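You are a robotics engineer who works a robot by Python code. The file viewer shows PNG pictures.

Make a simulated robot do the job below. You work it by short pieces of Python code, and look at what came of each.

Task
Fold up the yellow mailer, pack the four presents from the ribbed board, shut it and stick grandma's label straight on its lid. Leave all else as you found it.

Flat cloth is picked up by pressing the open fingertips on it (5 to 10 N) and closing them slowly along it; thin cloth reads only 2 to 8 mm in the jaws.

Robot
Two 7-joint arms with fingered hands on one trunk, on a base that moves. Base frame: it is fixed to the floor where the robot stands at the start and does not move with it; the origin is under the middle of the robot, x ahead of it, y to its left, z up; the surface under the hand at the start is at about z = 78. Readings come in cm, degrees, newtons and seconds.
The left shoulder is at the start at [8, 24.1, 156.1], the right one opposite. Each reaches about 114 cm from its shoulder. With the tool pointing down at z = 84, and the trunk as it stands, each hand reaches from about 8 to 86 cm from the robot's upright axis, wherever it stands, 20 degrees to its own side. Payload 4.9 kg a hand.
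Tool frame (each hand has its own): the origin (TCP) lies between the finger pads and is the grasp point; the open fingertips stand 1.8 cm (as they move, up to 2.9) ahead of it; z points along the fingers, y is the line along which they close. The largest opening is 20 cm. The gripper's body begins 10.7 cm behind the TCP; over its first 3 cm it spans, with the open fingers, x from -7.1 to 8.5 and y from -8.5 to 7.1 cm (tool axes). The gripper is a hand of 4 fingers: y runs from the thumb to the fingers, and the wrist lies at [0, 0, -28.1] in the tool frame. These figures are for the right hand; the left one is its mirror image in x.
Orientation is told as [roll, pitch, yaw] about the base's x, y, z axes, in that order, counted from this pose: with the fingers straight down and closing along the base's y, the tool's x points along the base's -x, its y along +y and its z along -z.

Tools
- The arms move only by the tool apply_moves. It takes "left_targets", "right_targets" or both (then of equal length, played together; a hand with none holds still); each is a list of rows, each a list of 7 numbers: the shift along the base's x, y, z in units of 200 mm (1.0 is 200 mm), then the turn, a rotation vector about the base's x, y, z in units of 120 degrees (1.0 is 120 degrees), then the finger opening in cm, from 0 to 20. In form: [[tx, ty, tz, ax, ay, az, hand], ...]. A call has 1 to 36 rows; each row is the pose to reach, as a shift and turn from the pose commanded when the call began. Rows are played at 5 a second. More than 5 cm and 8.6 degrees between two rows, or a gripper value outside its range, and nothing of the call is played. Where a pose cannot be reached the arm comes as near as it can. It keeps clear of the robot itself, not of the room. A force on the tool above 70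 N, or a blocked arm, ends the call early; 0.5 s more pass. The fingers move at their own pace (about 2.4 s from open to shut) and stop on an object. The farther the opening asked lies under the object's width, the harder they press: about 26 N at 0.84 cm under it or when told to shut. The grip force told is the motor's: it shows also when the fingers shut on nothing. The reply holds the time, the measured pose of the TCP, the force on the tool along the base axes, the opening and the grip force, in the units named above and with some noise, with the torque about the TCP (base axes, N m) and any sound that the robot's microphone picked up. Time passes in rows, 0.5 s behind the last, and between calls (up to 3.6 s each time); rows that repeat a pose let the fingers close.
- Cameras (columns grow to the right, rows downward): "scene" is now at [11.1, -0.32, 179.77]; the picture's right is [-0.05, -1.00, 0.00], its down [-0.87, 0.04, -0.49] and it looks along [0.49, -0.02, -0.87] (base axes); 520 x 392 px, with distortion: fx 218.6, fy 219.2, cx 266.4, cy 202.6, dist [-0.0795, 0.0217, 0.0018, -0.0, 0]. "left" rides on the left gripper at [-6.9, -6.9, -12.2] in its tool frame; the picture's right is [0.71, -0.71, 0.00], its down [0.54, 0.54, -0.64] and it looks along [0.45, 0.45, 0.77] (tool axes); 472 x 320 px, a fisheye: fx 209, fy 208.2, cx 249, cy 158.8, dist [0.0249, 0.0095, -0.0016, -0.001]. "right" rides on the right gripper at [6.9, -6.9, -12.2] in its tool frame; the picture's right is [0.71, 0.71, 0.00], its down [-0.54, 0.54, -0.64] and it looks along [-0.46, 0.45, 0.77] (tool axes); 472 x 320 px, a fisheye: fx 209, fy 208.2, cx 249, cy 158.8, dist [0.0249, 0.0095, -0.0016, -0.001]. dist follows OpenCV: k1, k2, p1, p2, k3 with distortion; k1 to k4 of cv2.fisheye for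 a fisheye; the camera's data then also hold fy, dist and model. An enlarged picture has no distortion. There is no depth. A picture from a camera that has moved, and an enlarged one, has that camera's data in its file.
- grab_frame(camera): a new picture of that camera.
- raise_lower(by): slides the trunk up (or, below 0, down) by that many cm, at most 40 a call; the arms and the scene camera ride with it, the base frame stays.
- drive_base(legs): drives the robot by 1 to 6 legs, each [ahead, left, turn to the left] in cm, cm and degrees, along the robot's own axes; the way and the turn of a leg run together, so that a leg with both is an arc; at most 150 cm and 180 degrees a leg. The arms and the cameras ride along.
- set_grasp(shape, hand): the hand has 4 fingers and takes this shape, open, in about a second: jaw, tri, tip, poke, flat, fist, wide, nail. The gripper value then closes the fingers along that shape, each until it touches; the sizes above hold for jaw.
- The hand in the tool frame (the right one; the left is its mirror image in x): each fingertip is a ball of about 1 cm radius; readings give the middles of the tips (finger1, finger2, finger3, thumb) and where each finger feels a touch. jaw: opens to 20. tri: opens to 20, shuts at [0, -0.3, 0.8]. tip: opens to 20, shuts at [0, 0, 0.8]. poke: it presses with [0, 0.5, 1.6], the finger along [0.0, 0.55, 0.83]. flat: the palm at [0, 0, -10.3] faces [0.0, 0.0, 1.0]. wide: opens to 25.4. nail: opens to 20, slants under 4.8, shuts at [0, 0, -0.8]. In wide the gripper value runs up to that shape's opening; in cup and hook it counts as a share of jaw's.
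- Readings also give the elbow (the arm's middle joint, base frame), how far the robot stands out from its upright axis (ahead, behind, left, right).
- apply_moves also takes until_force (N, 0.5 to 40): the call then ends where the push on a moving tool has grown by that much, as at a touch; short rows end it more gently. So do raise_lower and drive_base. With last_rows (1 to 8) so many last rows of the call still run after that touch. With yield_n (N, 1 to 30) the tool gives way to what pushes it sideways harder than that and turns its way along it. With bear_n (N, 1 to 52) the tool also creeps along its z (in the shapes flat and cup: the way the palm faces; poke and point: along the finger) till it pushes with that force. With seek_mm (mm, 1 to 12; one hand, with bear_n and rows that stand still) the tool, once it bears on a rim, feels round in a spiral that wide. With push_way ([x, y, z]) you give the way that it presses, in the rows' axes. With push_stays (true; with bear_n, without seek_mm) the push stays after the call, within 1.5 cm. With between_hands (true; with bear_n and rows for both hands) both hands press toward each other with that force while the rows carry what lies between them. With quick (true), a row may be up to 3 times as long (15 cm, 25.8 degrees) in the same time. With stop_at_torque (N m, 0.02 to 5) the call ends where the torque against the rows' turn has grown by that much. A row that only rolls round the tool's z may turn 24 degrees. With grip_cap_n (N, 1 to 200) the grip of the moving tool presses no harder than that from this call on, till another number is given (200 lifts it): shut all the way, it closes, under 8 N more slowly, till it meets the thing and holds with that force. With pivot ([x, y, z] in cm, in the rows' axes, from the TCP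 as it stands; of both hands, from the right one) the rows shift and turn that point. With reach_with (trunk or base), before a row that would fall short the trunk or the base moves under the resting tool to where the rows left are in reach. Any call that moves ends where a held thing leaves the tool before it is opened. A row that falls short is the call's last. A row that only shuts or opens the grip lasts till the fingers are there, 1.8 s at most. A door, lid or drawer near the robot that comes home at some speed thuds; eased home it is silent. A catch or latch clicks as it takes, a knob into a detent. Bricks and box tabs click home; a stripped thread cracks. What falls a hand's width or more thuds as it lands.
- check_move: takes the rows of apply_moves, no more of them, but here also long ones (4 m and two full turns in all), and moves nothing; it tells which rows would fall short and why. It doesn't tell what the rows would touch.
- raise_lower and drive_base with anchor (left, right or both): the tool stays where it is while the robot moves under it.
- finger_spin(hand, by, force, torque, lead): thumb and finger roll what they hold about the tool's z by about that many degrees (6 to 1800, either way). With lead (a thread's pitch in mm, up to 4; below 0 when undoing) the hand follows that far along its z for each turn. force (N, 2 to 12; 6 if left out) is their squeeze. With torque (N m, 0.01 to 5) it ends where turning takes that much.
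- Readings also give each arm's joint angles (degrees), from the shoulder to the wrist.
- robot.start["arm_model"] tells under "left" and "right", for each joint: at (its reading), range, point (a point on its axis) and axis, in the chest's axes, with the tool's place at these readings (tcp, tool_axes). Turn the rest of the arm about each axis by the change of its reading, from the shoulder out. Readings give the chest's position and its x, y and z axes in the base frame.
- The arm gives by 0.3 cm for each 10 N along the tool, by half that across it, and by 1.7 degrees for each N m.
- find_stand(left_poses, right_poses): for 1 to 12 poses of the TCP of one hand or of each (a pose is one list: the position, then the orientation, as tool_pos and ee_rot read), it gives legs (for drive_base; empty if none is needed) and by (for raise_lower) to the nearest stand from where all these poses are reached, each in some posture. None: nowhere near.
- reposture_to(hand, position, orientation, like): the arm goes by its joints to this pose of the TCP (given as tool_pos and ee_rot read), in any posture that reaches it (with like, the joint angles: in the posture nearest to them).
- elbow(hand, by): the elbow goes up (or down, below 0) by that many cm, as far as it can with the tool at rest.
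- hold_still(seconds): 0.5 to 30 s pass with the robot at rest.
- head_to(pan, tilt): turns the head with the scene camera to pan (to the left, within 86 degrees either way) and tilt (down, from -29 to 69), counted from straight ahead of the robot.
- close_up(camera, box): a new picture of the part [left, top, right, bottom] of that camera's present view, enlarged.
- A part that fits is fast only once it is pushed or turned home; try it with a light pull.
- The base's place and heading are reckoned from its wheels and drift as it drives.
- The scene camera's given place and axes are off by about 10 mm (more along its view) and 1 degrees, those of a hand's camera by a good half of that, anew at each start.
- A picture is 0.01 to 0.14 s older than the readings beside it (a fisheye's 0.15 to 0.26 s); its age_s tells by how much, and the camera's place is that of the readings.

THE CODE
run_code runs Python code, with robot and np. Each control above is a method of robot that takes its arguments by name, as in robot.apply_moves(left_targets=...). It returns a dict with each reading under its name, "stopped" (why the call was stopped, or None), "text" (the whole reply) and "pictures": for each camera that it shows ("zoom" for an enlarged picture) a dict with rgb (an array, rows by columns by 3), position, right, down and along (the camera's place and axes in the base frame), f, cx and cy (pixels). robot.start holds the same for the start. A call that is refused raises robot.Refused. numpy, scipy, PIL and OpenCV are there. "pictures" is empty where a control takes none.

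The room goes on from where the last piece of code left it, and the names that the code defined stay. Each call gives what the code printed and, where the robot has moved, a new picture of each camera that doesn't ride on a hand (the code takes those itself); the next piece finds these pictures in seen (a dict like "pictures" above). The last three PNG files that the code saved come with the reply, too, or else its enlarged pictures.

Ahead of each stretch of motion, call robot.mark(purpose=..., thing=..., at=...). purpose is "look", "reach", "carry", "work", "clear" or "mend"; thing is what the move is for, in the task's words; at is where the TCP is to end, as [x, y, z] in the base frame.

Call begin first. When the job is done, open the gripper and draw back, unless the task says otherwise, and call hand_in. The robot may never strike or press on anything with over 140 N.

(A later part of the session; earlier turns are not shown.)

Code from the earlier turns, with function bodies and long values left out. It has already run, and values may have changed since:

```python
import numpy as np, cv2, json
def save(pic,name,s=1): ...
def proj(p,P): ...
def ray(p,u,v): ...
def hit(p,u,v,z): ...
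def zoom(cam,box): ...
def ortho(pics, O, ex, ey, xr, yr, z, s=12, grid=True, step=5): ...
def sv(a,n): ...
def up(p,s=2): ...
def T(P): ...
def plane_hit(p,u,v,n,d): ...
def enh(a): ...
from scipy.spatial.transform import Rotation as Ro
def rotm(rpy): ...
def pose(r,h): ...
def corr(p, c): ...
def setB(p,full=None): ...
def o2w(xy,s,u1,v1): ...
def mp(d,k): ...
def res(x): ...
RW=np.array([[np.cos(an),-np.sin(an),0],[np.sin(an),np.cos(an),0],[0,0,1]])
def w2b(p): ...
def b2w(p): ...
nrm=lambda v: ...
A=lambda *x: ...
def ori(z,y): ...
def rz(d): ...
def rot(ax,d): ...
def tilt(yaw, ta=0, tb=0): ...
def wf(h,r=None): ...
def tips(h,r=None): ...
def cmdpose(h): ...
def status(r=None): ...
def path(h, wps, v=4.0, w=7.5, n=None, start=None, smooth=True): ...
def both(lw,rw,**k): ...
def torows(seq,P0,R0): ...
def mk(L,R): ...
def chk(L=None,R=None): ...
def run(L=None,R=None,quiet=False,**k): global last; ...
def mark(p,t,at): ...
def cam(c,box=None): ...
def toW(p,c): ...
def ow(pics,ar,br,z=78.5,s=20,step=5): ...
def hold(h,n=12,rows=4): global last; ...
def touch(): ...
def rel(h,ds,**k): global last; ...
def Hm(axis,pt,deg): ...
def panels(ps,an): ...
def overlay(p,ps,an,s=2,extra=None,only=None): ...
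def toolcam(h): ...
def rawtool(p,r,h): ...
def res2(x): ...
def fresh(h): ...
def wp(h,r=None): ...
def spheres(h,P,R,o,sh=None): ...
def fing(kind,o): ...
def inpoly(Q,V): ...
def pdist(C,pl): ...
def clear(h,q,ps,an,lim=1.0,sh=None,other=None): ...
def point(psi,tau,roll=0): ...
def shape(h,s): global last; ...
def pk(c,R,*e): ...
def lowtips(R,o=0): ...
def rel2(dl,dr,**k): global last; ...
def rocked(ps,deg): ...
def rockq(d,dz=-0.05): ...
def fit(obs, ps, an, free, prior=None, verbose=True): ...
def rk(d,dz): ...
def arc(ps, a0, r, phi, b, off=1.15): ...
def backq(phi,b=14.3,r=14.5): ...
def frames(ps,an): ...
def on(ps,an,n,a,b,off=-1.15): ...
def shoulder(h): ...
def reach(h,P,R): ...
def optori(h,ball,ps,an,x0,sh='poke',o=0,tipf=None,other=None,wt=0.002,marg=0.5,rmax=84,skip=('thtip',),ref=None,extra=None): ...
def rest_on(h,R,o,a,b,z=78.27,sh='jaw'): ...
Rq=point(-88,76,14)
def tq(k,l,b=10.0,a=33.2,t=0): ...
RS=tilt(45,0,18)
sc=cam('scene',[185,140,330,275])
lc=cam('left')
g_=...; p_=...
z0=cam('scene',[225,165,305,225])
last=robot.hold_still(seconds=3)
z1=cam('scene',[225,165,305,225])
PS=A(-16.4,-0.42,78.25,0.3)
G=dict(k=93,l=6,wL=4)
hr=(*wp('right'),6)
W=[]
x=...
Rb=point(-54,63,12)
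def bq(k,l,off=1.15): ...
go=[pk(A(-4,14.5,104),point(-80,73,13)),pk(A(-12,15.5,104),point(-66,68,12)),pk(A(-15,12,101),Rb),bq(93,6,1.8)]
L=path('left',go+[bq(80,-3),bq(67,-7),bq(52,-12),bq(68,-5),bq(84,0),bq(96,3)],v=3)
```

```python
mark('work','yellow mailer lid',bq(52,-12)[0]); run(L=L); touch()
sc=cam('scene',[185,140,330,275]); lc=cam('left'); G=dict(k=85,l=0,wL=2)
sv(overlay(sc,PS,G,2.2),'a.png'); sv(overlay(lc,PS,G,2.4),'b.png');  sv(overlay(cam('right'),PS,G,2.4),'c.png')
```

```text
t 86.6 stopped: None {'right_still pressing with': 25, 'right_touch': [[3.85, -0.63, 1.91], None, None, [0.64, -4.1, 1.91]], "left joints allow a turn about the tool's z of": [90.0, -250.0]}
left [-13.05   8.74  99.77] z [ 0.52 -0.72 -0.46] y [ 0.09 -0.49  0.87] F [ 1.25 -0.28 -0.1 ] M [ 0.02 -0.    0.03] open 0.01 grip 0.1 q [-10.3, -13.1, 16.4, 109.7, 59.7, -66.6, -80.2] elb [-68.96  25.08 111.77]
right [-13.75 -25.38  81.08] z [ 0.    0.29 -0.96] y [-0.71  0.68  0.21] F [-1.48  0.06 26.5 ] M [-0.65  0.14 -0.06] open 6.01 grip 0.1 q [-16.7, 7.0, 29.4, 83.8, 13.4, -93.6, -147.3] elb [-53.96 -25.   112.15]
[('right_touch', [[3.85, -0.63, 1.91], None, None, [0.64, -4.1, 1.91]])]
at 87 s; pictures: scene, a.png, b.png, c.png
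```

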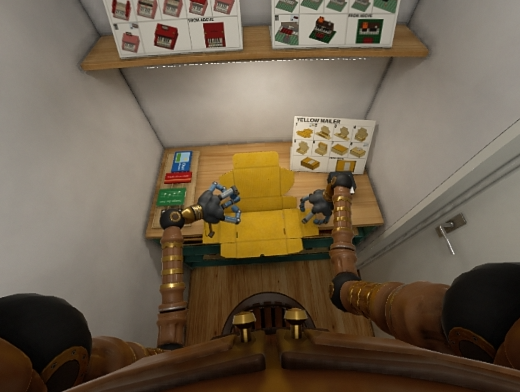

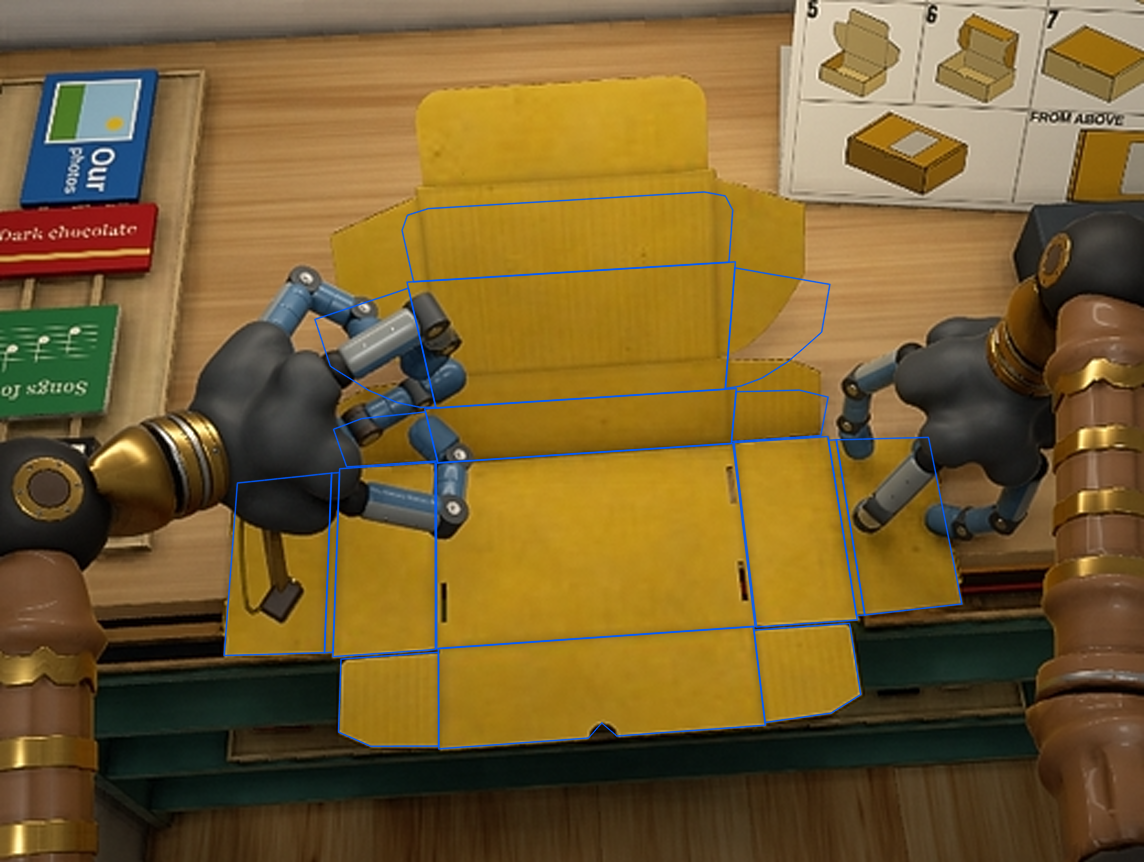

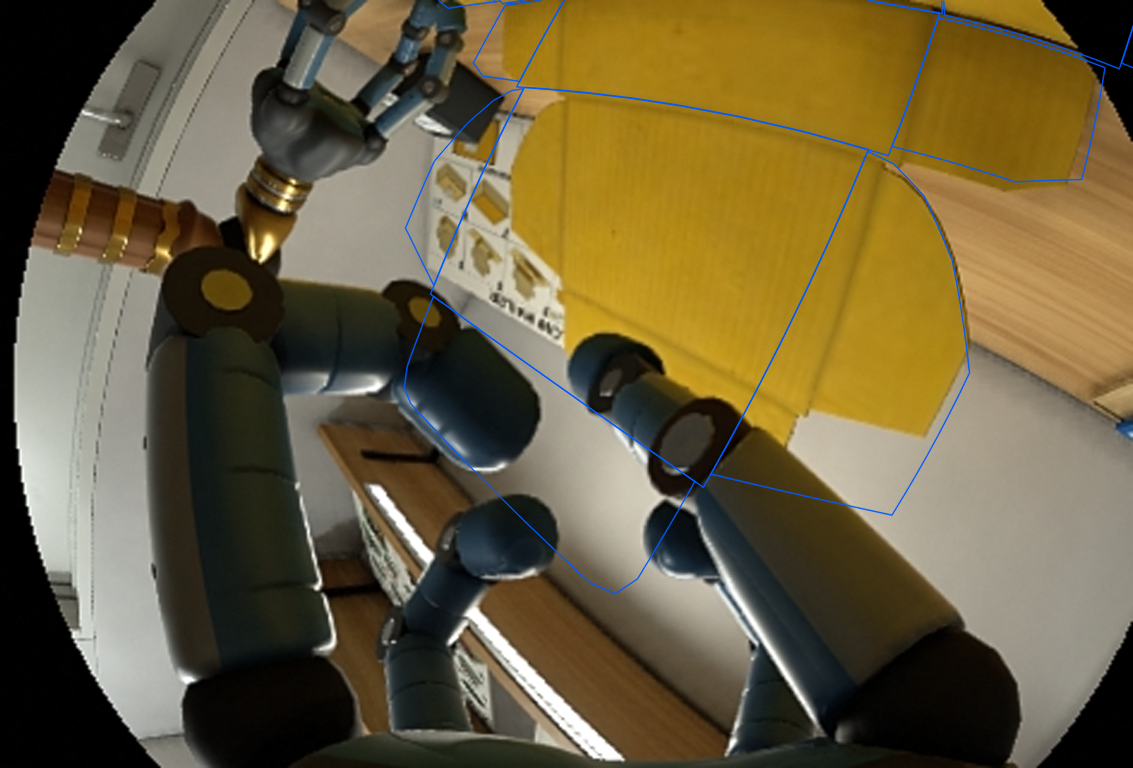

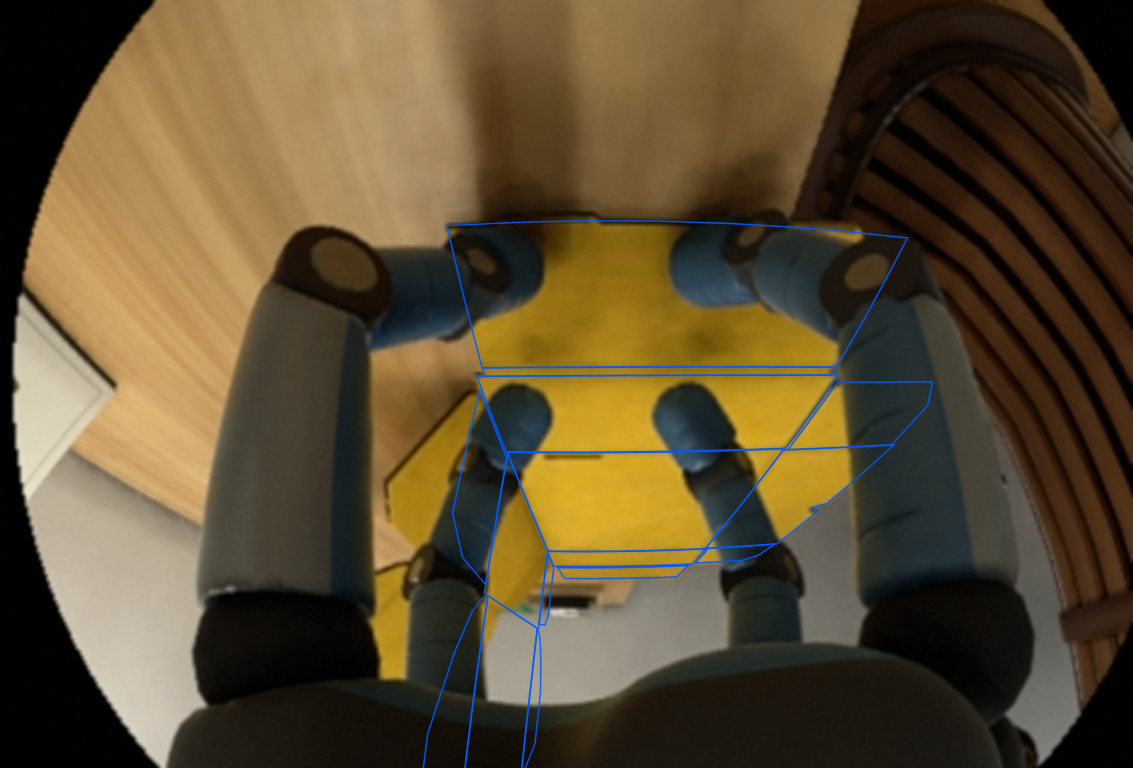

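```python
p_,g_=fit([(sc,2.2,[('wR',5,(804,204)),('wL',5,(331,237)),('t',(3,4),(560,81)),('ekR',3,(820,372)),('l',1,(714,170)),('l',2,(417,187)),('iL',1,(224,655)),('iR',1,(961,604)),('f',5,(438,749)),('k',(1,2),(600,365))]),
 (lc,2.4,[('wL',5,(926,436)),('l',2,(796,417)),('wL',6,(810,410)),('ekL',2,(1005,190))])],PS,dict(k=55),['a','b','yaw','k','l','t','wL','wR'],prior=dict(t=1))
PS=p_.copy(); G0=dict(g_)
Rq1=point(-70,70,10)
def tq2(k,l,R,b=10.0,off=-1.15): return pk(on(PS,dict(k=k,l=l),'t',33.2,b,off),R)
k0,l0=G0['k'],G0['l']
go=[tq2(k0+22,l0,point(-60,66,11),13),tq2(k0+6,l0,Rq1,14),tq2(k0-2.5,l0,Rq1,13.2),tq2(k0-1.5,l0,Rq1,10.2)]
push=[tq2(66,1,point(-80,74,12)),tq2(78,3,Rq),tq2(87,4,Rq),tq2(78,0,Rq)]
La=path('left',go,v=3)
for l in La: print(round(reach('left',*l[:2]),1),clear('left',l,PS,G0,lim=.6))
for q,(k,l) in zip(push,[(66,1),(78,3),(87,4),(87,4)]): print(clear('left',q,PS,dict(k=k,l=l,wL=3),lim=.5))
L=path('left',go+push,v=2.6); print(len(L),chk(L)['text'][:50])
```

```text
{'a': (-16.58, 0.1), 'b': (-0.49, 0.1), 'yaw': (0.26, 0.2), 'k': (52.06, 2.5), 'l': (2.44, 3.8), 't': (-0.15, 1.0), 'wL': (2.14, 2.9), 'wR': (-1.67, 4.1)} rms cm 0.15
58.2 {}
60.3 {}
62.7 {}
65.4 {}
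69.4 {}
74.3 {}
78.7 {}
81.2 {}
80.2 {}
{'t:thd': 0.1, 't:thtip': 0.1}
{'t:thd': 0.2, 't:thtip': 0.1}
{'t:thd': 0.1, 't:thtip': 0.1}
{}
19 every row is in reach
left fingertips at the last
at 87 s; pictures: scene
```

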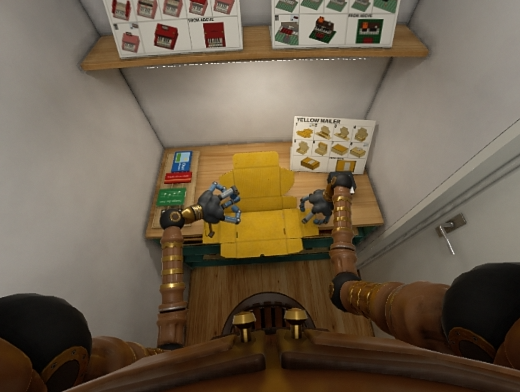

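```python
L=path('left',go[:2]+[go[2]+(1.5,),go[3]+(1.5,)]+push,v=2.8)
mark('mend','yellow mailer back wall',push[2][0]); run(L=L); touch()
sc=cam('scene',[185,140,330,275]); lc=cam('left'); G=dict(k=85,l=3,wL=2)
sv(overlay(sc,PS,G,2.2),'a.png'); sv(overlay(lc,PS,G,2.4),'b.png')
```

```text
t 91.8 stopped: None {'right_still pressing with': 25, 'right_touch': [[3.78, -0.63, 1.86], None, None, [0.66, -4.07, 1.89]], "left joints allow a turn about the tool's z of": [60.0, -290.0]}
left [ -1.9   10.29 102.29] z [ 0.03 -0.97 -0.24] y [-0.23 -0.24  0.94] F [0.63 0.53 0.7 ] M [ 0.04 -0.03 -0.01] open 0.01 grip 0.0 q [0.2, 23.5, 22.3, 63.7, 65.3, -106.2, -112.7] elb [-41.59  24.17 116.54]
right [-13.75 -25.38  81.07] z [-0.    0.3  -0.95] y [-0.71  0.67  0.21] F [-1.25  0.73 24.7 ] M [-0.59  0.06  0.02] open 6.08 grip 0.1 q [-16.7, 6.8, 29.4, 84.3, 13.5, -93.9, -147.4] elb [-54.55 -24.91 111.94]
[('right_touch', [[3.78, -0.63, 1.86], None, None, [0.66, -4.07, 1.89]])]
at 92 s; pictures: scene, a.png, b.png
```

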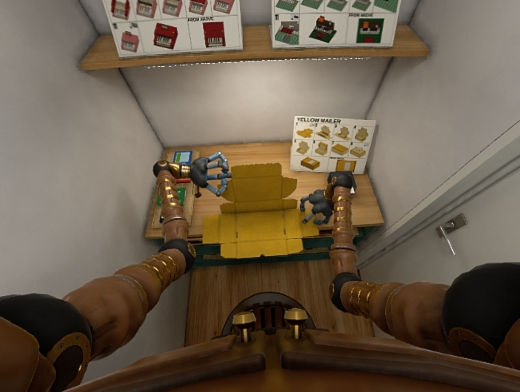

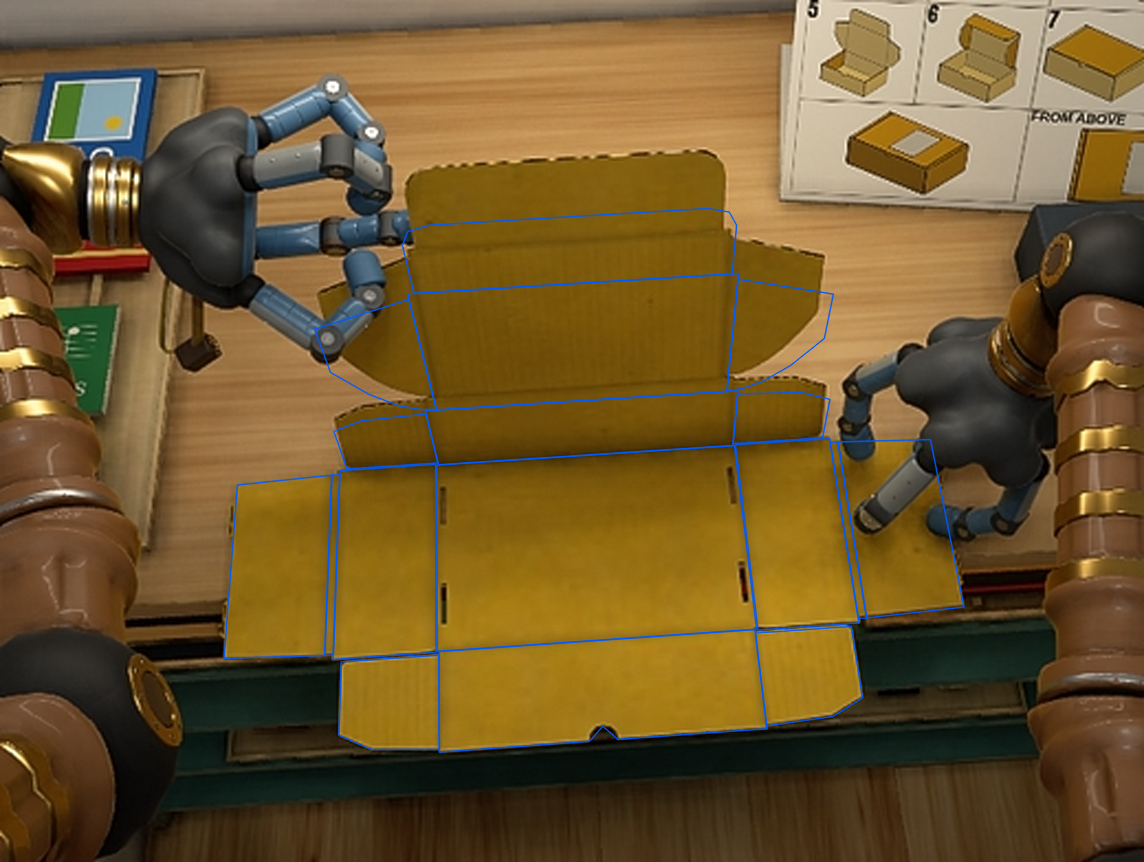

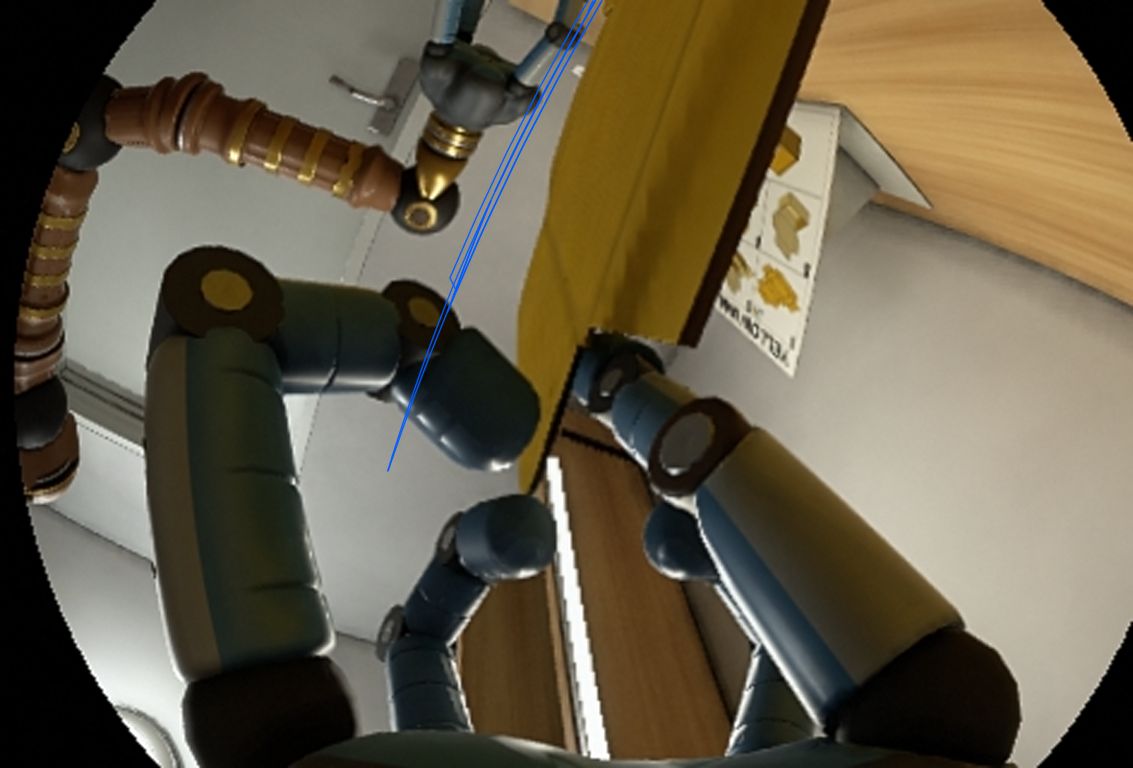

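```python
PS=A(-16.48,-0.48,78.25,0.3)
mark('mend','yellow mailer back wall',tq(130.5,12)[0])
L=path('left',[tq(k,l,t=l/4) for k,l in[(95,7),(112,10),(130.5,12)]],v=3)
L2_=path('left',[tq(k,l,t=l/4) for k,l in[(115,8),(97,3),(86,0),(79,0)]],v=3,start=L[-1])
run(L=L+[L[-1]]*4+L2_); touch()
sc=cam('scene',[185,140,330,275]); lc=cam('left'); G=dict(k=84,l=2,wL=2)
sv(overlay(sc,PS,G,2.2),'a.png'); sv(overlay(lc,PS,G,2.4),'b.png')
```

```text
t 96.8 stopped: None {'right_still pressing with': 25, 'right_touch': [[3.77, -0.6, 1.89], None, None, [0.59, -4.08, 1.94]], "left joints allow a turn about the tool's z of": [60.0, -290.0]}
left [ -2.26  11.06 102.57] z [ 0.03 -0.97 -0.24] y [-0.24 -0.24  0.94] F [ 0.    0.22 -0.3 ] M [ 0.03 -0.04  0.01] open 0.01 grip 0.1 q [-0.2, 23.4, 23.7, 64.3, 64.8, -107.2, -113.3] elb [-41.89  24.12 116.77]
right [-13.76 -25.39  81.09] z [ 0.    0.29 -0.96] y [-0.71  0.67  0.2 ] F [-0.45  0.   24.3 ] M [-0.59 -0.05  0.02] open 5.94 grip 0.1 q [-16.8, 6.6, 29.4, 84.3, 13.6, -93.5, -147.3] elb [-54.27 -24.98 112.08]
[('right_touch', [[3.77, -0.6, 1.89], None, None, [0.59, -4.08, 1.94]])]
at 97 s; pictures: scene, a.png, b.png
```

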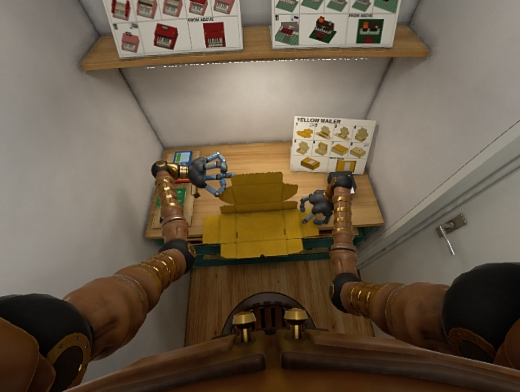

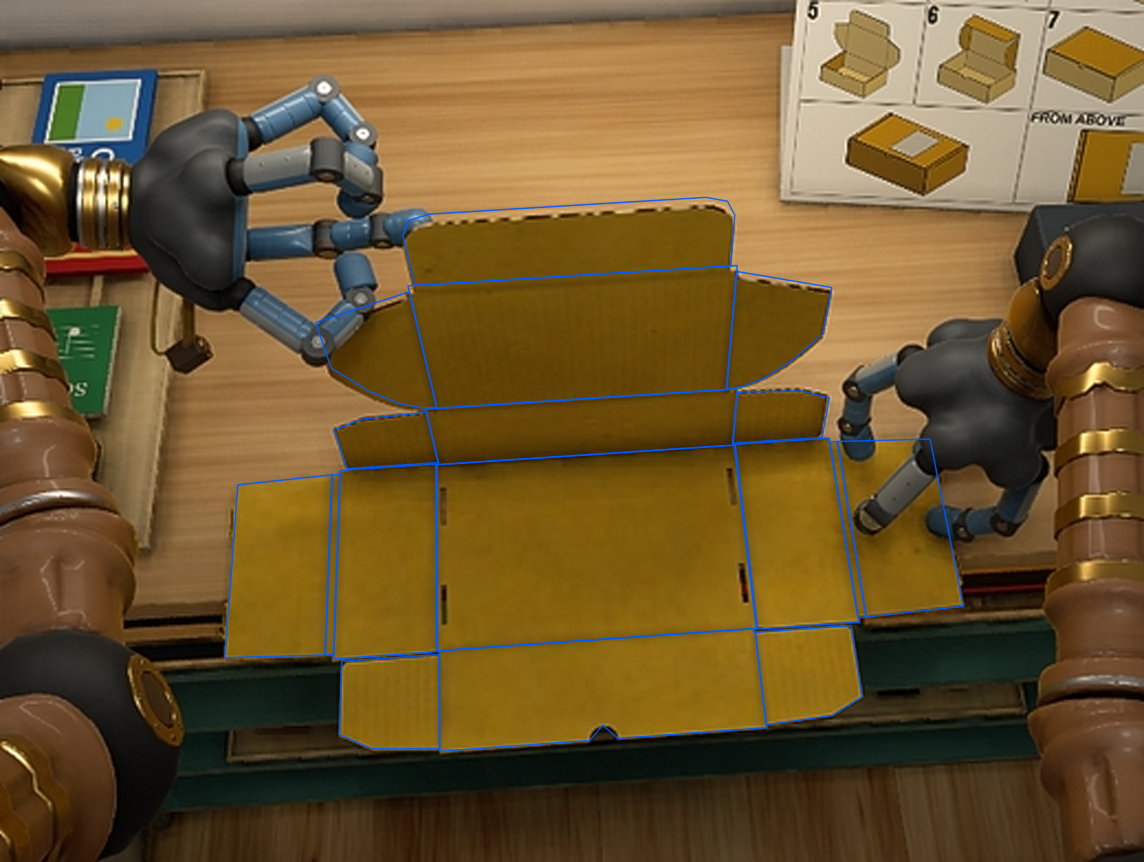

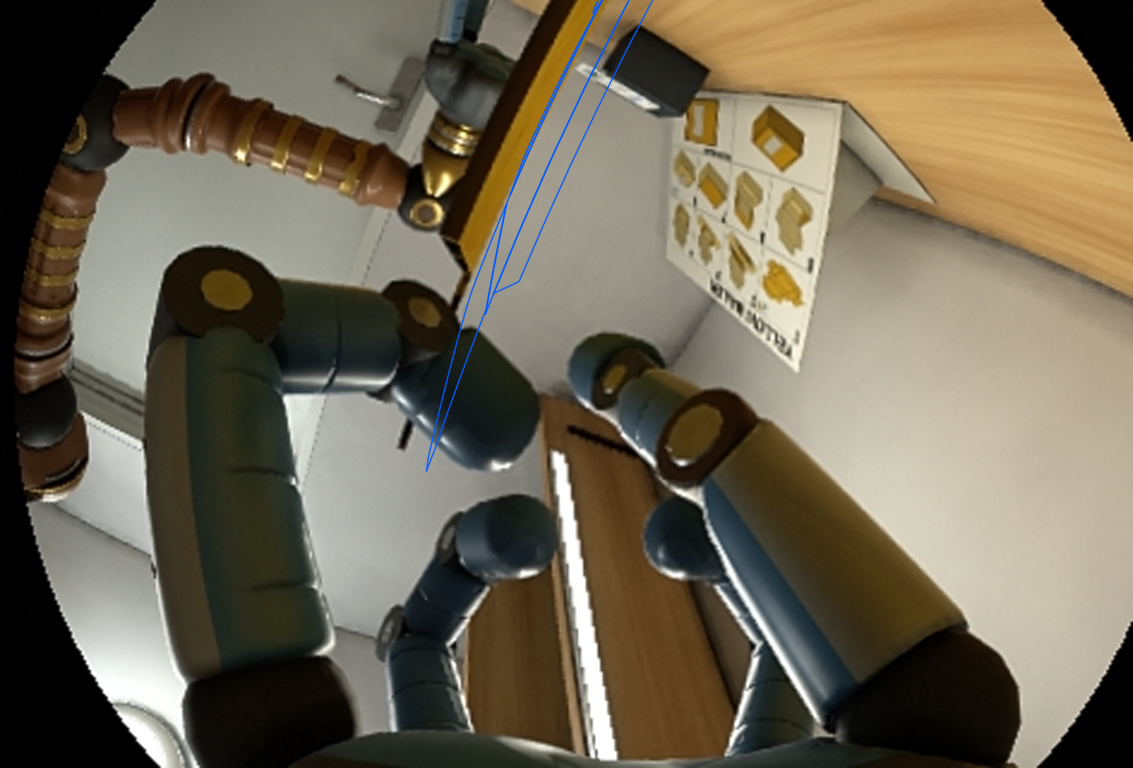

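```python
p_,g_=fit([(sc,2.2,[('wR',5,(831,291)),('t',(3,4),(570,213)),('ekR',3,(828,396)),('ekL',3,(334,430)),('iL',1,(224,657)),('iR',1,(961,606)),('f',5,(439,751)),('k',(1,2),(600,398))]),
 (lc,2.4,[('wL',5,(452,238)),('l',2,(462,274)),('t',5,(403,447))])],PS,dict(k=85,l=3),['a','b','yaw','k','l','t','wL','wR'],prior=dict(t=1))
PS=p_.copy(); PS[0]=-16.5; G=dict(k=84.5,l=3.5,wL=4)
def holdq(a,b,R,o=0.6):
    C,r_,nm=spheres('right',np.zeros(3),R,o,'jaw'); tp=C[[i for i,n in enumerate(nm) if n.endswith('tip')]]; low=tp[np.argsort(tp[:,2])[:2]].mean(0)
    p=on(PS,{},'floor',a,b,0)-low; p[2]=78.3-(C[:,2]-r_).min(); return (p,R,o)
for a_,ta,tb in[(3,3,30),(2.8,2,20),(3,0,40),(3,4,40),(2.8,3,10)]:
    q=holdq(a_,-6,tilt(45,ta,tb)); print(a_,ta,tb,{k:v for k,v in clear('right',q,PS,{**G,'f':134},lim=.6).items() if k[:3] not in('flo','tab')})
hr=holdq(3,-6,tilt(45,3,30))
x=A(-35,58,0); W=[]
for f in(0,22,45,68,90,112,134):
    an={**G,'f':f}; c=on(PS,an,'f',-14.3,7.5); x,fv=optori('left',c,PS,an,x,other=hr,ref=(-35,58,0)); W.append(pk(c,point(*x))); print(f,c,x,round(fv,2),clear('left',W[-1],PS,an,lim=.6,other=hr))
print(chk(path('left',W))['text'][:300])
```

```text
{'a': (-16.48, 0.1), 'b': (-0.5, 0.1), 'yaw': (0.33, 0.2), 'k': (83.84, 1.2), 'l': (5.09, 1.6), 't': (-0.83, 1.1), 'wL': (5.27, 1.6), 'wR': (-2.26, 1.8)} rms cm 0.2
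3 3 30 {'f:f1p': 0.1, 'k:thm': 0.5, 'l:body': 0.2, 'efR:f1p': 0.3, 'wR:body': 0.0}
2.8 2 20 {'f:f1p': 0.1, 'f:f1m': 0.1, 'l:body': 0.1, 'wR:body': 0.0}
3 0 40 {'k:thp': 0.3, 'k:thm': 0.2, 'l:f3p': 0.5, 'l:body': -0.5, 'efR:f1p': 0.6, 'ekR:thp': 0.3, 'ekR:thm': 0.2, 'wR:body': -0.6}
3 4 40 {'f:f1p': 0.5, 'k:thm': 0.5, 'l:body': 0.6, 'efR:f1p': 0.1, 'ekR:thm': 0.5, 'wR:body': 0.4}
2.8 3 10 {'f:f1p': 0.4, 'f:f1m': -0.0, 'l:body': 0.3, 'wR:body': 0.3}
0 [-30.84   6.91  77.1 ] [-30.72  55.42  12.31] 0.37 {'f:f3d': 0.5, 'f:f3tip': 0.5, 'f:thm': 0.5, 'f:thd': -0.0, 'f:thtip': 0.1, 'efL:f3d': 0.5, 'efL:f3tip': 0.5}
22 [-30.81   6.91  79.54] [-40.01  46.83   8.14] 0.45 {'f:f3tip': 0.5, 'f:thd': 0.1, 'f:thtip': 0.1, 'efL:f3tip': 0.5}
45 [-29.81   6.92  81.89] [-35.32  43.22  12.47] 0.77 {'f:f3d': 0.5, 'f:f3tip': 0.5, 'f:thd': 0.4, 'f:thtip': 0.1, 'efL:f3d': 0.6}
68 [-27.97   6.93  83.66] [-27.    50.91  14.56] 0.67 {'f:f3d': 0.5, 'f:thtip': 0.2, 'efL:f3d': 0.5}
90 [-25.69   6.94  84.55] [-27.66  57.88  -1.76] 0.12 {'f:thtip': 0.2, 'efL:f3d': 0.5}
112 [-23.25   6.96  84.52] [-32.89  57.39   0.34] 0.01 {'f:thtip': 0.2, 'efL:f3d': 0.5}
134 [-20.99   6.97  83.58] [-34.84  57.85   0.03] 0.0 {'f:thtip': 0.1}
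every row is in reach
left fingertips at the last pose, as now bent (base frame): [[49.1, 17.0, 85.7], [53.1, 17.1, 88.6], [55.1, 20.5, 85.7], [54.1, 15.4, 83.1]]
at 97 s; pictures: scene
```

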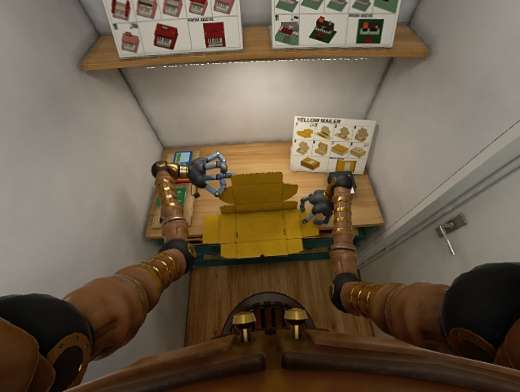

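```python
hr=holdq(3,-6,tilt(45,3.5,35))
for ps_ in(-15,-25):
    RF=point(ps_,57,4); print(ps_)
    for f in(0,22,45,68,90,112,134):
        an={**G,'f':f}; print('  ',f,{k:v for k,v in clear('left',pk(on(PS,an,'f',-14.3,7.5),RF),PS,an,lim=.4,other=hr).items() if k!='f:thtip'})
RF=point(-15,57,4)
def fq(f,off=-1.15,a=-14.3): return pk(on(PS,{'f':f},'f',a,7.5,off),RF)
Lw=[pk(A(-4,17,103.5),Rq),pk(A(-15,21,101),point(-70,68,10)),pk(A(-30,14,88),point(-35,58,5)),pk(A(-35.5,7.8,79.5),RF),pk(A(-34.5,7.2,76.3),RF,2),fq(0,-1.7)+(2,)]
Rw=[(A(-15.5,-24,83),RS,3),(hr[0]+A(-1.8,-8,2.3),tilt(45,3,30),0.6),(hr[0]+A(-0.2,0,0.5),hr[1],0.6,2)]
L,R=both(Lw,Rw); print(len(L),chk(L,R)['text'][:200])
for l,r_ in zip(L,R): print(clear('left',l,PS,G,lim=.8,other=r_),clear('right',r_,PS,G,lim=.8))
print(chk(path('left',[fq(0),fq(90),fq(134)]))['text'][:200])
```

```text
-15
   0 {'f:f3d': 0.2, 'f:thd': 0.1, 'efL:f3m': 0.2, 'efL:f3d': -0.2}
   22 {'f:f3d': 0.2, 'f:thd': 0.4, 'efL:f3m': 0.3, 'efL:f3d': -0.1}
   45 {}
   68 {}
   90 {}
   112 {}
   134 {}
-25
   0 {'f:f3d': 0.0, 'f:f3tip': 0.1, 'f:thd': 0.0, 'efL:f3m': 0.0, 'efL:f3d': -0.2, 'efL:f3tip': 0.2}
   22 {'f:f3d': -0.2, 'f:f3tip': 0.1, 'f:thd': 0.4, 'efL:f3m': -0.3, 'efL:f3d': -0.5, 'efL:f3tip': 0.4}
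   45 {'f:f3d': 0.2, 'efL:f3m': -0.2, 'efL:f3d': -0.5}
   68 {'efL:f3m': 0.3, 'efL:f3d': 0.1}
   90 {}
   112 {}
   134 {}
17 every row is in reach
left fingertips at the last pose, as now bent (base frame): [[39.9, 19.6, 78.5], [43.5, 20.7, 81.6], [44.5, 24.6, 79.0], [45.1, 19.6, 76.1]]
right fingertips at the last pose, as
{} {'iR:f1tip': 0.6, 'iR:thtip': 0.6}
{} {}
{} {}
{} {}
{} {}
{} {}
{} {}
{} {}
{} {}
{} {}
{} {}
{} {}
{} {}
{} {}
{} {}
{} {'floor:f1tip': 0.8, 'wR:body': 0.6}
{'f:f3d': -0.1, 'f:f3tip': 0.3, 'f:thd': 0.6, 'f:thtip': 0.6, 'efL:f3m': -0.3, 'efL:f3d': -0.7, 'efL:f3tip': 0.6} {'floor:f1d': 0.6, 'floor:f1tip': 0.4, 'floor:thtip': 0.6, 'k:thm': 0.8, 'l:body': 0.5, 'wR:body': 0.3, 'table:f1tip': 0.7}
every row is in reach
left fingertips at the last pose, as now bent (base frame): [[48.7, 15.3, 85.6], [52.4, 16.4, 88.6], [53.4, 20.4, 86.0], [54.0, 15.3, 83.2]]
at 97 s; pictures: scene
```

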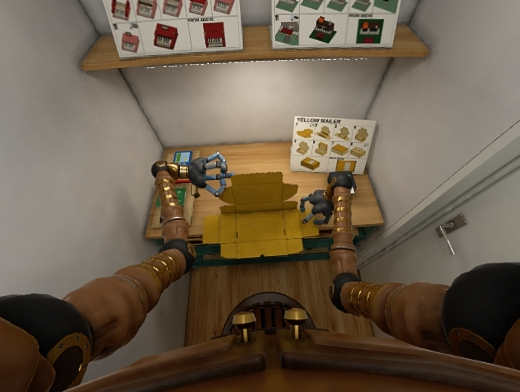

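```python
RF=point(-12,57,10)
for f in(0,22,45,68,90,134): an={**G,'f':f}; print('  ',f,{k:v for k,v in clear('left',fq(f),PS,an,lim=.4,other=hr).items() if k!='f:thtip'})
Lw=[pk(A(-4,17,103.5),Rq),pk(A(-15,21,101),point(-70,68,10)),pk(A(-30,14,88),point(-35,58,10)),pk(A(-35.3,7.8,79.5),RF),pk(A(-34.3,7.2,76.7),RF,2),fq(0,-1.45,-14.6)+(2,)]
L,R=both(Lw,Rw); t_=chk(L,R)['text']; print(len(L),t_[:100],clear('left',L[-1],PS,G,lim=.6))
if t_.startswith('every'):
    mark('reach','yellow mailer front wall',L[-1][0]); run(L,R,quiet=True)
    last=robot.apply_moves(right_targets=[[0,0,0,0,0,0,0.6]]*6,bear_n=26,push_way=[0,0,-1]); status()
    sc=cam('scene',[185,150,330,285]); sv(overlay(sc,PS,G,2.2),'a.png'); sv(overlay(cam('left'),PS,G,2.4),'b.png')
```

```text
0 {'f:thd': 0.0, 'efL:f3d': 0.3}
   22 {'f:f3d': 0.4, 'f:thd': 0.4, 'efL:f3d': 0.2}
   45 {}
   68 {}
   90 {}
   134 {}
17 every row is in reach
left fingertips at the last pose, as now bent (base frame): [[39.5, 19.6, 78.5 {'f:f3d': 0.3, 'f:thd': 0.3, 'f:thtip': 0.4, 'efL:f3m': 0.5, 'efL:f3d': 0.1}
t 102.4 stopped: stopped in row 9 (left hand): the arm was blocked (forearm on something outside); the commanded pose is now the measured one {"left joints allow a turn about the tool's z of": [80.0, -310.0], "right joints allow a turn about the tool's z of": [310.0, -30.0], 'the left forearm leant on something, up to 25 N': '', 'stops so far': 1, 'stopped in row 9 (left hand)': 'the arm was blocked (forearm on something outside); the commanded pose is now the measured one'}
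left [-24.07  19.31  95.15] z [ 0.54 -0.7  -0.47] y [ 0.16 -0.46  0.87] F [-0.27  0.32 -0.1 ] M [ 0.03 -0.01  0.  ] open 0.01 grip 0.1 q [-61.0, -48.3, 40.0, 110.9, 94.0, -29.4, -84.4] elb [-75.86  51.52 123.94]
right [-15.66 -14.69  82.68] z [ 0.03  0.51 -0.86] y [-0.71  0.62  0.33] F [0.98 0.04 0.2 ] M [ 0.01  0.   -0.02] open 0.72 grip 0.1 q [-20.8, 1.7, 25.6, 88.0, 29.8, -90.0, -140.4] elb [-58.36 -25.16 111.59]
t 104.1 stopped: None {'left_mean force': [0.02, -0.04, -0.3], 'right_mean force': [0.05, -1.63, 7.79], 'right_touch': [[0.9, -0.16, 1.44], None, None, [0.5, -0.9, 1.59]], "right joints allow a turn about the tool's z of": [310.0, -30.0], 'stops so far': 1}
left [-24.14  19.24  95.  ] z [ 0.54 -0.7  -0.47] y [ 0.16 -0.46  0.87] F [ 0.32  0.49 -0.8 ] M [ 0.01  0.02 -0.02] open 0.01 grip 0.0 q [-61.0, -48.2, 40.1, 110.8, 94.0, -29.5, -84.4] elb [-75.74  51.57 123.84]
right [-15.37 -14.87  80.25] z [ 0.04  0.51 -0.86] y [-0.72  0.62  0.33] F [ 2.35 -2.53 19.8 ] M [-0.05 -0.06  0.  ] open 0.6 grip 0.0 q [-20.3, 2.4, 25.6, 83.9, 29.7, -86.9, -142.8] elb [-57.48 -25.15 111.49]
at 104 s; pictures: scene, a.png, b.png
```

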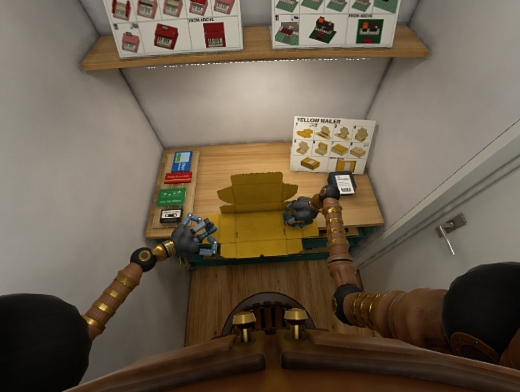

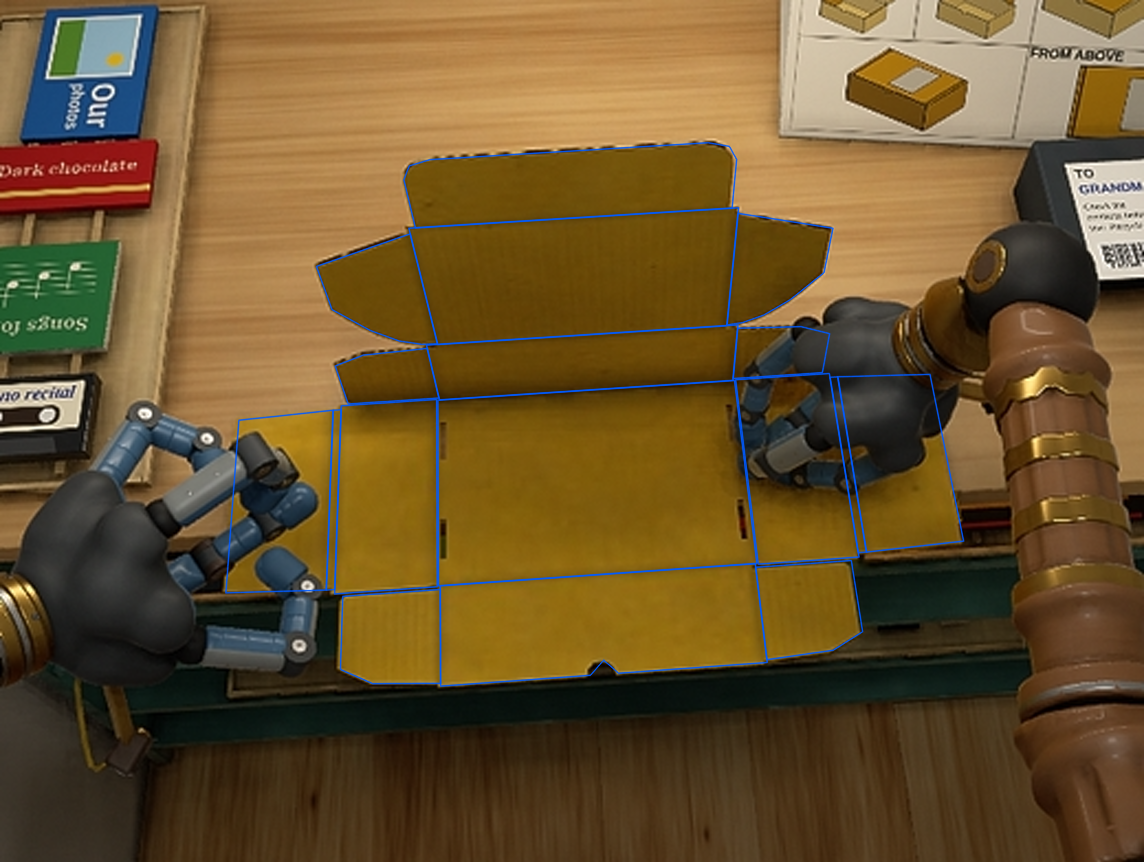

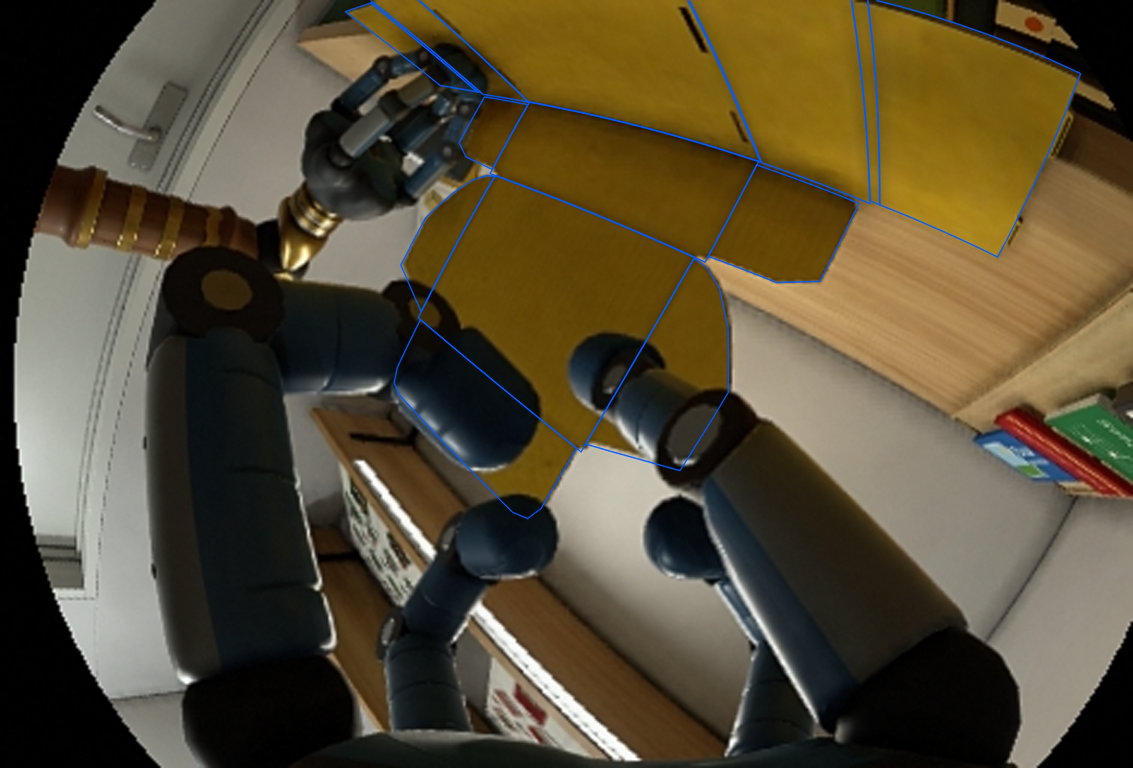

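```python
AM=robot.start['arm_model']
def chest(): return b2w(last['chest position']),RW.T@np.array(last['chest axes'])
print(np.array(last['chest axes']))
def fk(h,q):
    m=AM[h]; M=np.eye(4); pts=[]; axs=[]
    for i in range(7):
        pts.append((M@np.r_[m['point'][i],1])[:3]); axs.append(M[:3,:3]@np.array(m['axis'][i])); M=M@Hm(m['axis'][i],m['point'][i],q[i]-m['at'][i])
    P=(M@np.r_[m['tcp'],1])[:3]; R=M[:3,:3]@np.array(m['tool_axes']).T
    return P,R,np.array(pts),np.array(axs)
def fkW(h,q,dc=(0,0,0)):
    c=b2w(last['chest position'])+np.array(dc); Rc=RW.T@np.array(last['chest axes']).T
    if abs(Rc[0,1])>0.3: Rc=RW.T@np.array(last['chest axes'])
    P,R,pts,axs=fk(h,q); return c+Rc@P,Rc@R,c+pts@Rc.T,axs@Rc.T
for h in('left','right'):
    P,R,pts,_=fkW(h,last[h+'_joint angles']); print(P,wp(h)[0],R[:,2],wp(h)[1][:,2],pts[3],b2w(last[h+'_elbow']))
def ik(h,P,R,q0,eb=None,dc=(0,0,0)):
    q=np.array(q0,float); s=1 if h=='left' else -1
    eb=(shoulder(h)[1]+dc[1]+s*1.5) if eb is None else eb
    for it in range(40):
        p,r,pts,axs=fkW(h,q,dc); e=np.r_[P-p,Ro.from_matrix(R@r.T).as_rotvec()*30,(eb-pts[3][1])*.2]
        if np.abs(e).max()<.03: break
        J=np.zeros((7,7))
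        for i in range(7):
            J[:3,i]=np.cross(axs[i],p-pts[i]); J[3:6,i]=axs[i]*30
            if i<3: J[6,i]=np.cross(axs[i],pts[3]-pts[i])[1]*.2
        dq=np.linalg.solve(J.T@J+.3*np.eye(7),J.T@e); q+=np.clip(np.degrees(dq),-12,12)
    return q,pts[3],np.abs(e[:6]).max()
def arm(h,seq,q0=None,every=1,dc=(0,0,0),eb=None):
    q=q0 if q0 is not None else last[h+'_joint angles']
    for i,s in enumerate(seq):
        q,el,er=ik(h,s[0],s[1],q,eb=eb,dc=dc)
        if i%every==0 or i==len(seq)-1: print('  ',h,i,np.round(q).astype(int),np.round(el).astype(int),'MISS %.1f'%er if er>.3 else '')
    return q
arm('left',L,q0=[-0.2,23.4,23.7,64.3,64.8,-107.2,-113.3],every=2)
```

```text
[[ 0.9  -0.44 -0.  ]
 [ 0.44  0.9  -0.  ]
 [ 0.    0.    1.  ]]
[-24.47  19.23  95.29] [-23.92  19.13  95.28] [ 0.54 -0.7  -0.46] [ 0.55 -0.7  -0.46] [-76.12  51.45 123.82] [-75.74  51.57 123.84]
[-15.75 -14.8   80.63] [-15.43 -14.79  80.32] [ 0.05  0.51 -0.86] [ 0.04  0.51 -0.86] [-57.8  -25.18 111.61] [-57.48 -25.15 111.49]
   left 0 [  -1   26   34   62   58 -114 -116] [-40  24 118] 
   left 2 [  -3   19   38   75   60 -114 -110] [-46  24 115] 
   left 4 [ -26    1   58   95   68 -104  -99] [-59  25 111] 
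   left 6 [  1 -16  25 107  71 -85 -94] [-72  24 112] 
   left 8 [ -1 -31  17 112  69 -60 -91] [-83  24 116] 
   left 10 [ -2 -41   6 111  64 -34 -86] [-89  24 119] 
   left 12 [ -4 -43  -8 103  44  -5 -63] [-91  24 121] 
   left 14 [ -5 -39 -12  94  79   7 -93] [-88  24 119] 
   left 16 [  -6  -35  -12   93   98    8 -112] [-86  24 117]
at 104 s; pictures: none, as the robot has not moved
```

```python
QN={'left':[-1,-20,20,100,65,-70,-90],'right':[-20,2,25,85,25,-88,-140]}
for ref in[(-50,42,10),(-60,42,10),(-45,35,10)]:
    x=A(*ref); W=[]; print(ref)
    for f in(0,22,45,68,90,112,134):
        an={**G,'f':f}; c=on(PS,an,'f',-14.4,8.0); x,fv=optori('left',c,PS,an,x,other=hr,ref=ref,wt=0.004,marg=0.35); W.append(pk(c,point(*x)))
        q,el,er=ik('left',*W[-1][:2],QN['left']); print(f,x,round(fv,2),{k:v for k,v in clear('left',W[-1],PS,an,lim=.3,other=hr).items() if k!='f:thtip'},np.round(q).astype(int))
```

```text
(-50, 42, 10)
0 [-41.17  54.93   9.81] 1.1 {'f:thm': 0.3, 'f:thd': -0.0} [ -4 -32   2  95  68 -34 -97]
22 [-47.12  44.62   8.63] 0.08 {'f:thd': 0.1} [ -4 -32   2 105  43 -47 -75]
45 [-50.03  42.01  10.13] 0.0 {'f:thd': 0.2} [ -4 -30   2 109  38 -54 -73]
68 [-50.03  42.01  10.13] 0.0 {} [ -4 -28   2 110  37 -57 -71]
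90 [-50.03  42.01  10.13] 0.0 {} [ -5 -26   3 110  36 -59 -69]
112 [-50.03  42.01  10.13] 0.0 {} [ -6 -23   3 108  36 -60 -68]
134 [-50.03  42.01  10.13] 0.0 {} [ -7 -19   4 104  36 -59 -69]
(-60, 42, 10)
0 [-47.43  57.39  11.49] 2.0 {'f:thm': 0.1, 'f:thd': 0.0} [  -4  -30    5   92   73  -42 -108]
22 [-54.62  49.41   6.62] 0.42 {'f:thm': 0.3, 'f:thd': 0.1} [ -4 -29   5 101  55 -53 -89]
45 [-59.58  42.22   9.91] 0.0 {'f:thd': 0.1} [ -4 -27   5 107  43 -63 -83]
68 [-59.88  41.97  10.11] 0.0 {} [ -5 -25   5 108  41 -65 -81]
90 [-59.88  41.97  10.11] 0.0 {} [ -5 -22   6 108  41 -67 -79]
112 [-59.88  41.97  10.11] 0.0 {} [ -6 -19   6 106  41 -68 -79]
134 [-59.88  41.97  10.11] 0.0 {} [ -7 -16   8 102  41 -67 -79]
(-45, 35, 10)
0 [-38.1   52.81   8.85] 1.64 {'f:thm': 0.3, 'f:thd': -0.1} [ -4 -33   0  97  61 -31 -88]
22 [-42.31  39.29   8.5 ] 0.13 {'f:thd': -0.0} [ -5 -32  -1 108  30 -47 -60]
45 [-45.21  35.1   10.05] 0.0 {'f:thd': 0.2} [ -5 -30  -2 112  25 -56 -58]
68 [-44.91  34.92   9.92] 0.0 {} [ -5 -28  -1 113  24 -59 -55]
90 [-44.91  34.92   9.92] 0.0 {} [ -6 -25  -1 113  23 -61 -54]
112 [-44.91  34.92   9.92] 0.0 {} [ -7 -22   0 111  23 -62 -54]
134 [-44.91  34.92   9.92] 0.0 {} [ -8 -19   1 107  24 -62 -54]
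at 104 s; pictures: none, as the robot has not moved
```

```python
mark('mend','left elbow',wp('left')[0])
last=robot.elbow(hand='left',by=-10); status()
RF0=point(-48,51,10); RF=point(-52,42,10)
def fq(f,R,off=-1.15,a=-14.4): return pk(on(PS,{'f':f},'f',a,8.0,off),R)
c0=on(PS,{'f':0},'f',-14.5,8.0,-1.55); d0=A(np.cos(np.radians(-48)),np.sin(np.radians(-48)),0)
Lw=[pk(c0+A(-6.5,4,9),point(-50,54,10)),pk(c0+A(-6.3,2,1),RF0),pk(c0+A(-3.5,1,0),RF0,2),pk(c0,RF0,2)]
Rw=[(A(-15.3,-13,82.3),tilt(45,3,32),0.6),(hr[0]+A(-0.6,-1,1.3),hr[1],0.6),(hr[0]+A(-0.2,0,0.3),hr[1],0.6,2)]
L,R=both(Lw,Rw); print(len(L),chk(L,R)['text'][:100]); arm('left',L,every=3)
for l,r_ in zip(L,R): print(clear('left',l,PS,G,lim=.6,other=r_),clear('right',r_,PS,G,lim=.4))
```

```text
t 107.0 stopped: None {'right_touch': [[0.91, -0.58, 1.7], None, None, [0.47, -1.21, 1.72]], 'stops so far': 1}
left [-24.28  19.35  95.28] z [ 0.54 -0.7  -0.47] y [ 0.16 -0.46  0.87] F [-0.04  0.09  0.6 ] M [ 0.02 -0.    0.01] open 0.01 grip 0.1 q [-12.5, -26.7, 28.2, 110.8, 73.4, -67.1, -89.8] elb [-78.85  28.24 114.47]
right [-15.58 -14.67  80.52] z [ 0.04  0.51 -0.86] y [-0.72  0.61  0.33] F [-3.   -0.24 25.1 ] M [-0.03 -0.   -0.02] open 0.6 grip 0.0 q [-20.3, 2.3, 25.6, 84.0, 29.8, -87.2, -142.6] elb [-57.48 -25.15 111.49]
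12 every row is in reach
left fingertips at the last pose, as now bent (base frame): [[40.9, 23.2, 79.0
   left 0 [  0 -30  19 114  70 -69 -92] [-82  24 115] 
   left 3 [ -1 -41  12 115  68 -57 -96] [-90  24 119] 
   left 6 [ -2 -39   6 104  65 -47 -99] [-88  24 118] 
   left 9 [ -3 -34   4  97  62 -43 -97] [-85  24 116] 
   left 11 [ -4 -30   3  96  59 -43 -94] [-82  24 115] 
{} {}
{} {}
{} {}
{} {}
{} {}
{} {}
{} {}
{} {}
{} {}
{'efL:f3m': 0.5, 'efL:f3d': 0.1} {}
{'f:f3tip': 0.5, 'f:thtip': 0.5, 'efL:f3m': 0.5, 'efL:f3d': 0.1, 'efL:f3tip': 0.3} {}
{'f:f3d': 0.4, 'f:f3tip': 0.3, 'f:thm': 0.2, 'f:thd': 0.2, 'f:thtip': 0.4, 'efL:f3m': 0.5, 'efL:f3d': 0.1, 'efL:f3tip': 0.2} {'floor:f1tip': 0.2, 'floor:thtip': 0.4, 'wR:body': 0.3}
at 107 s; pictures: scene
```

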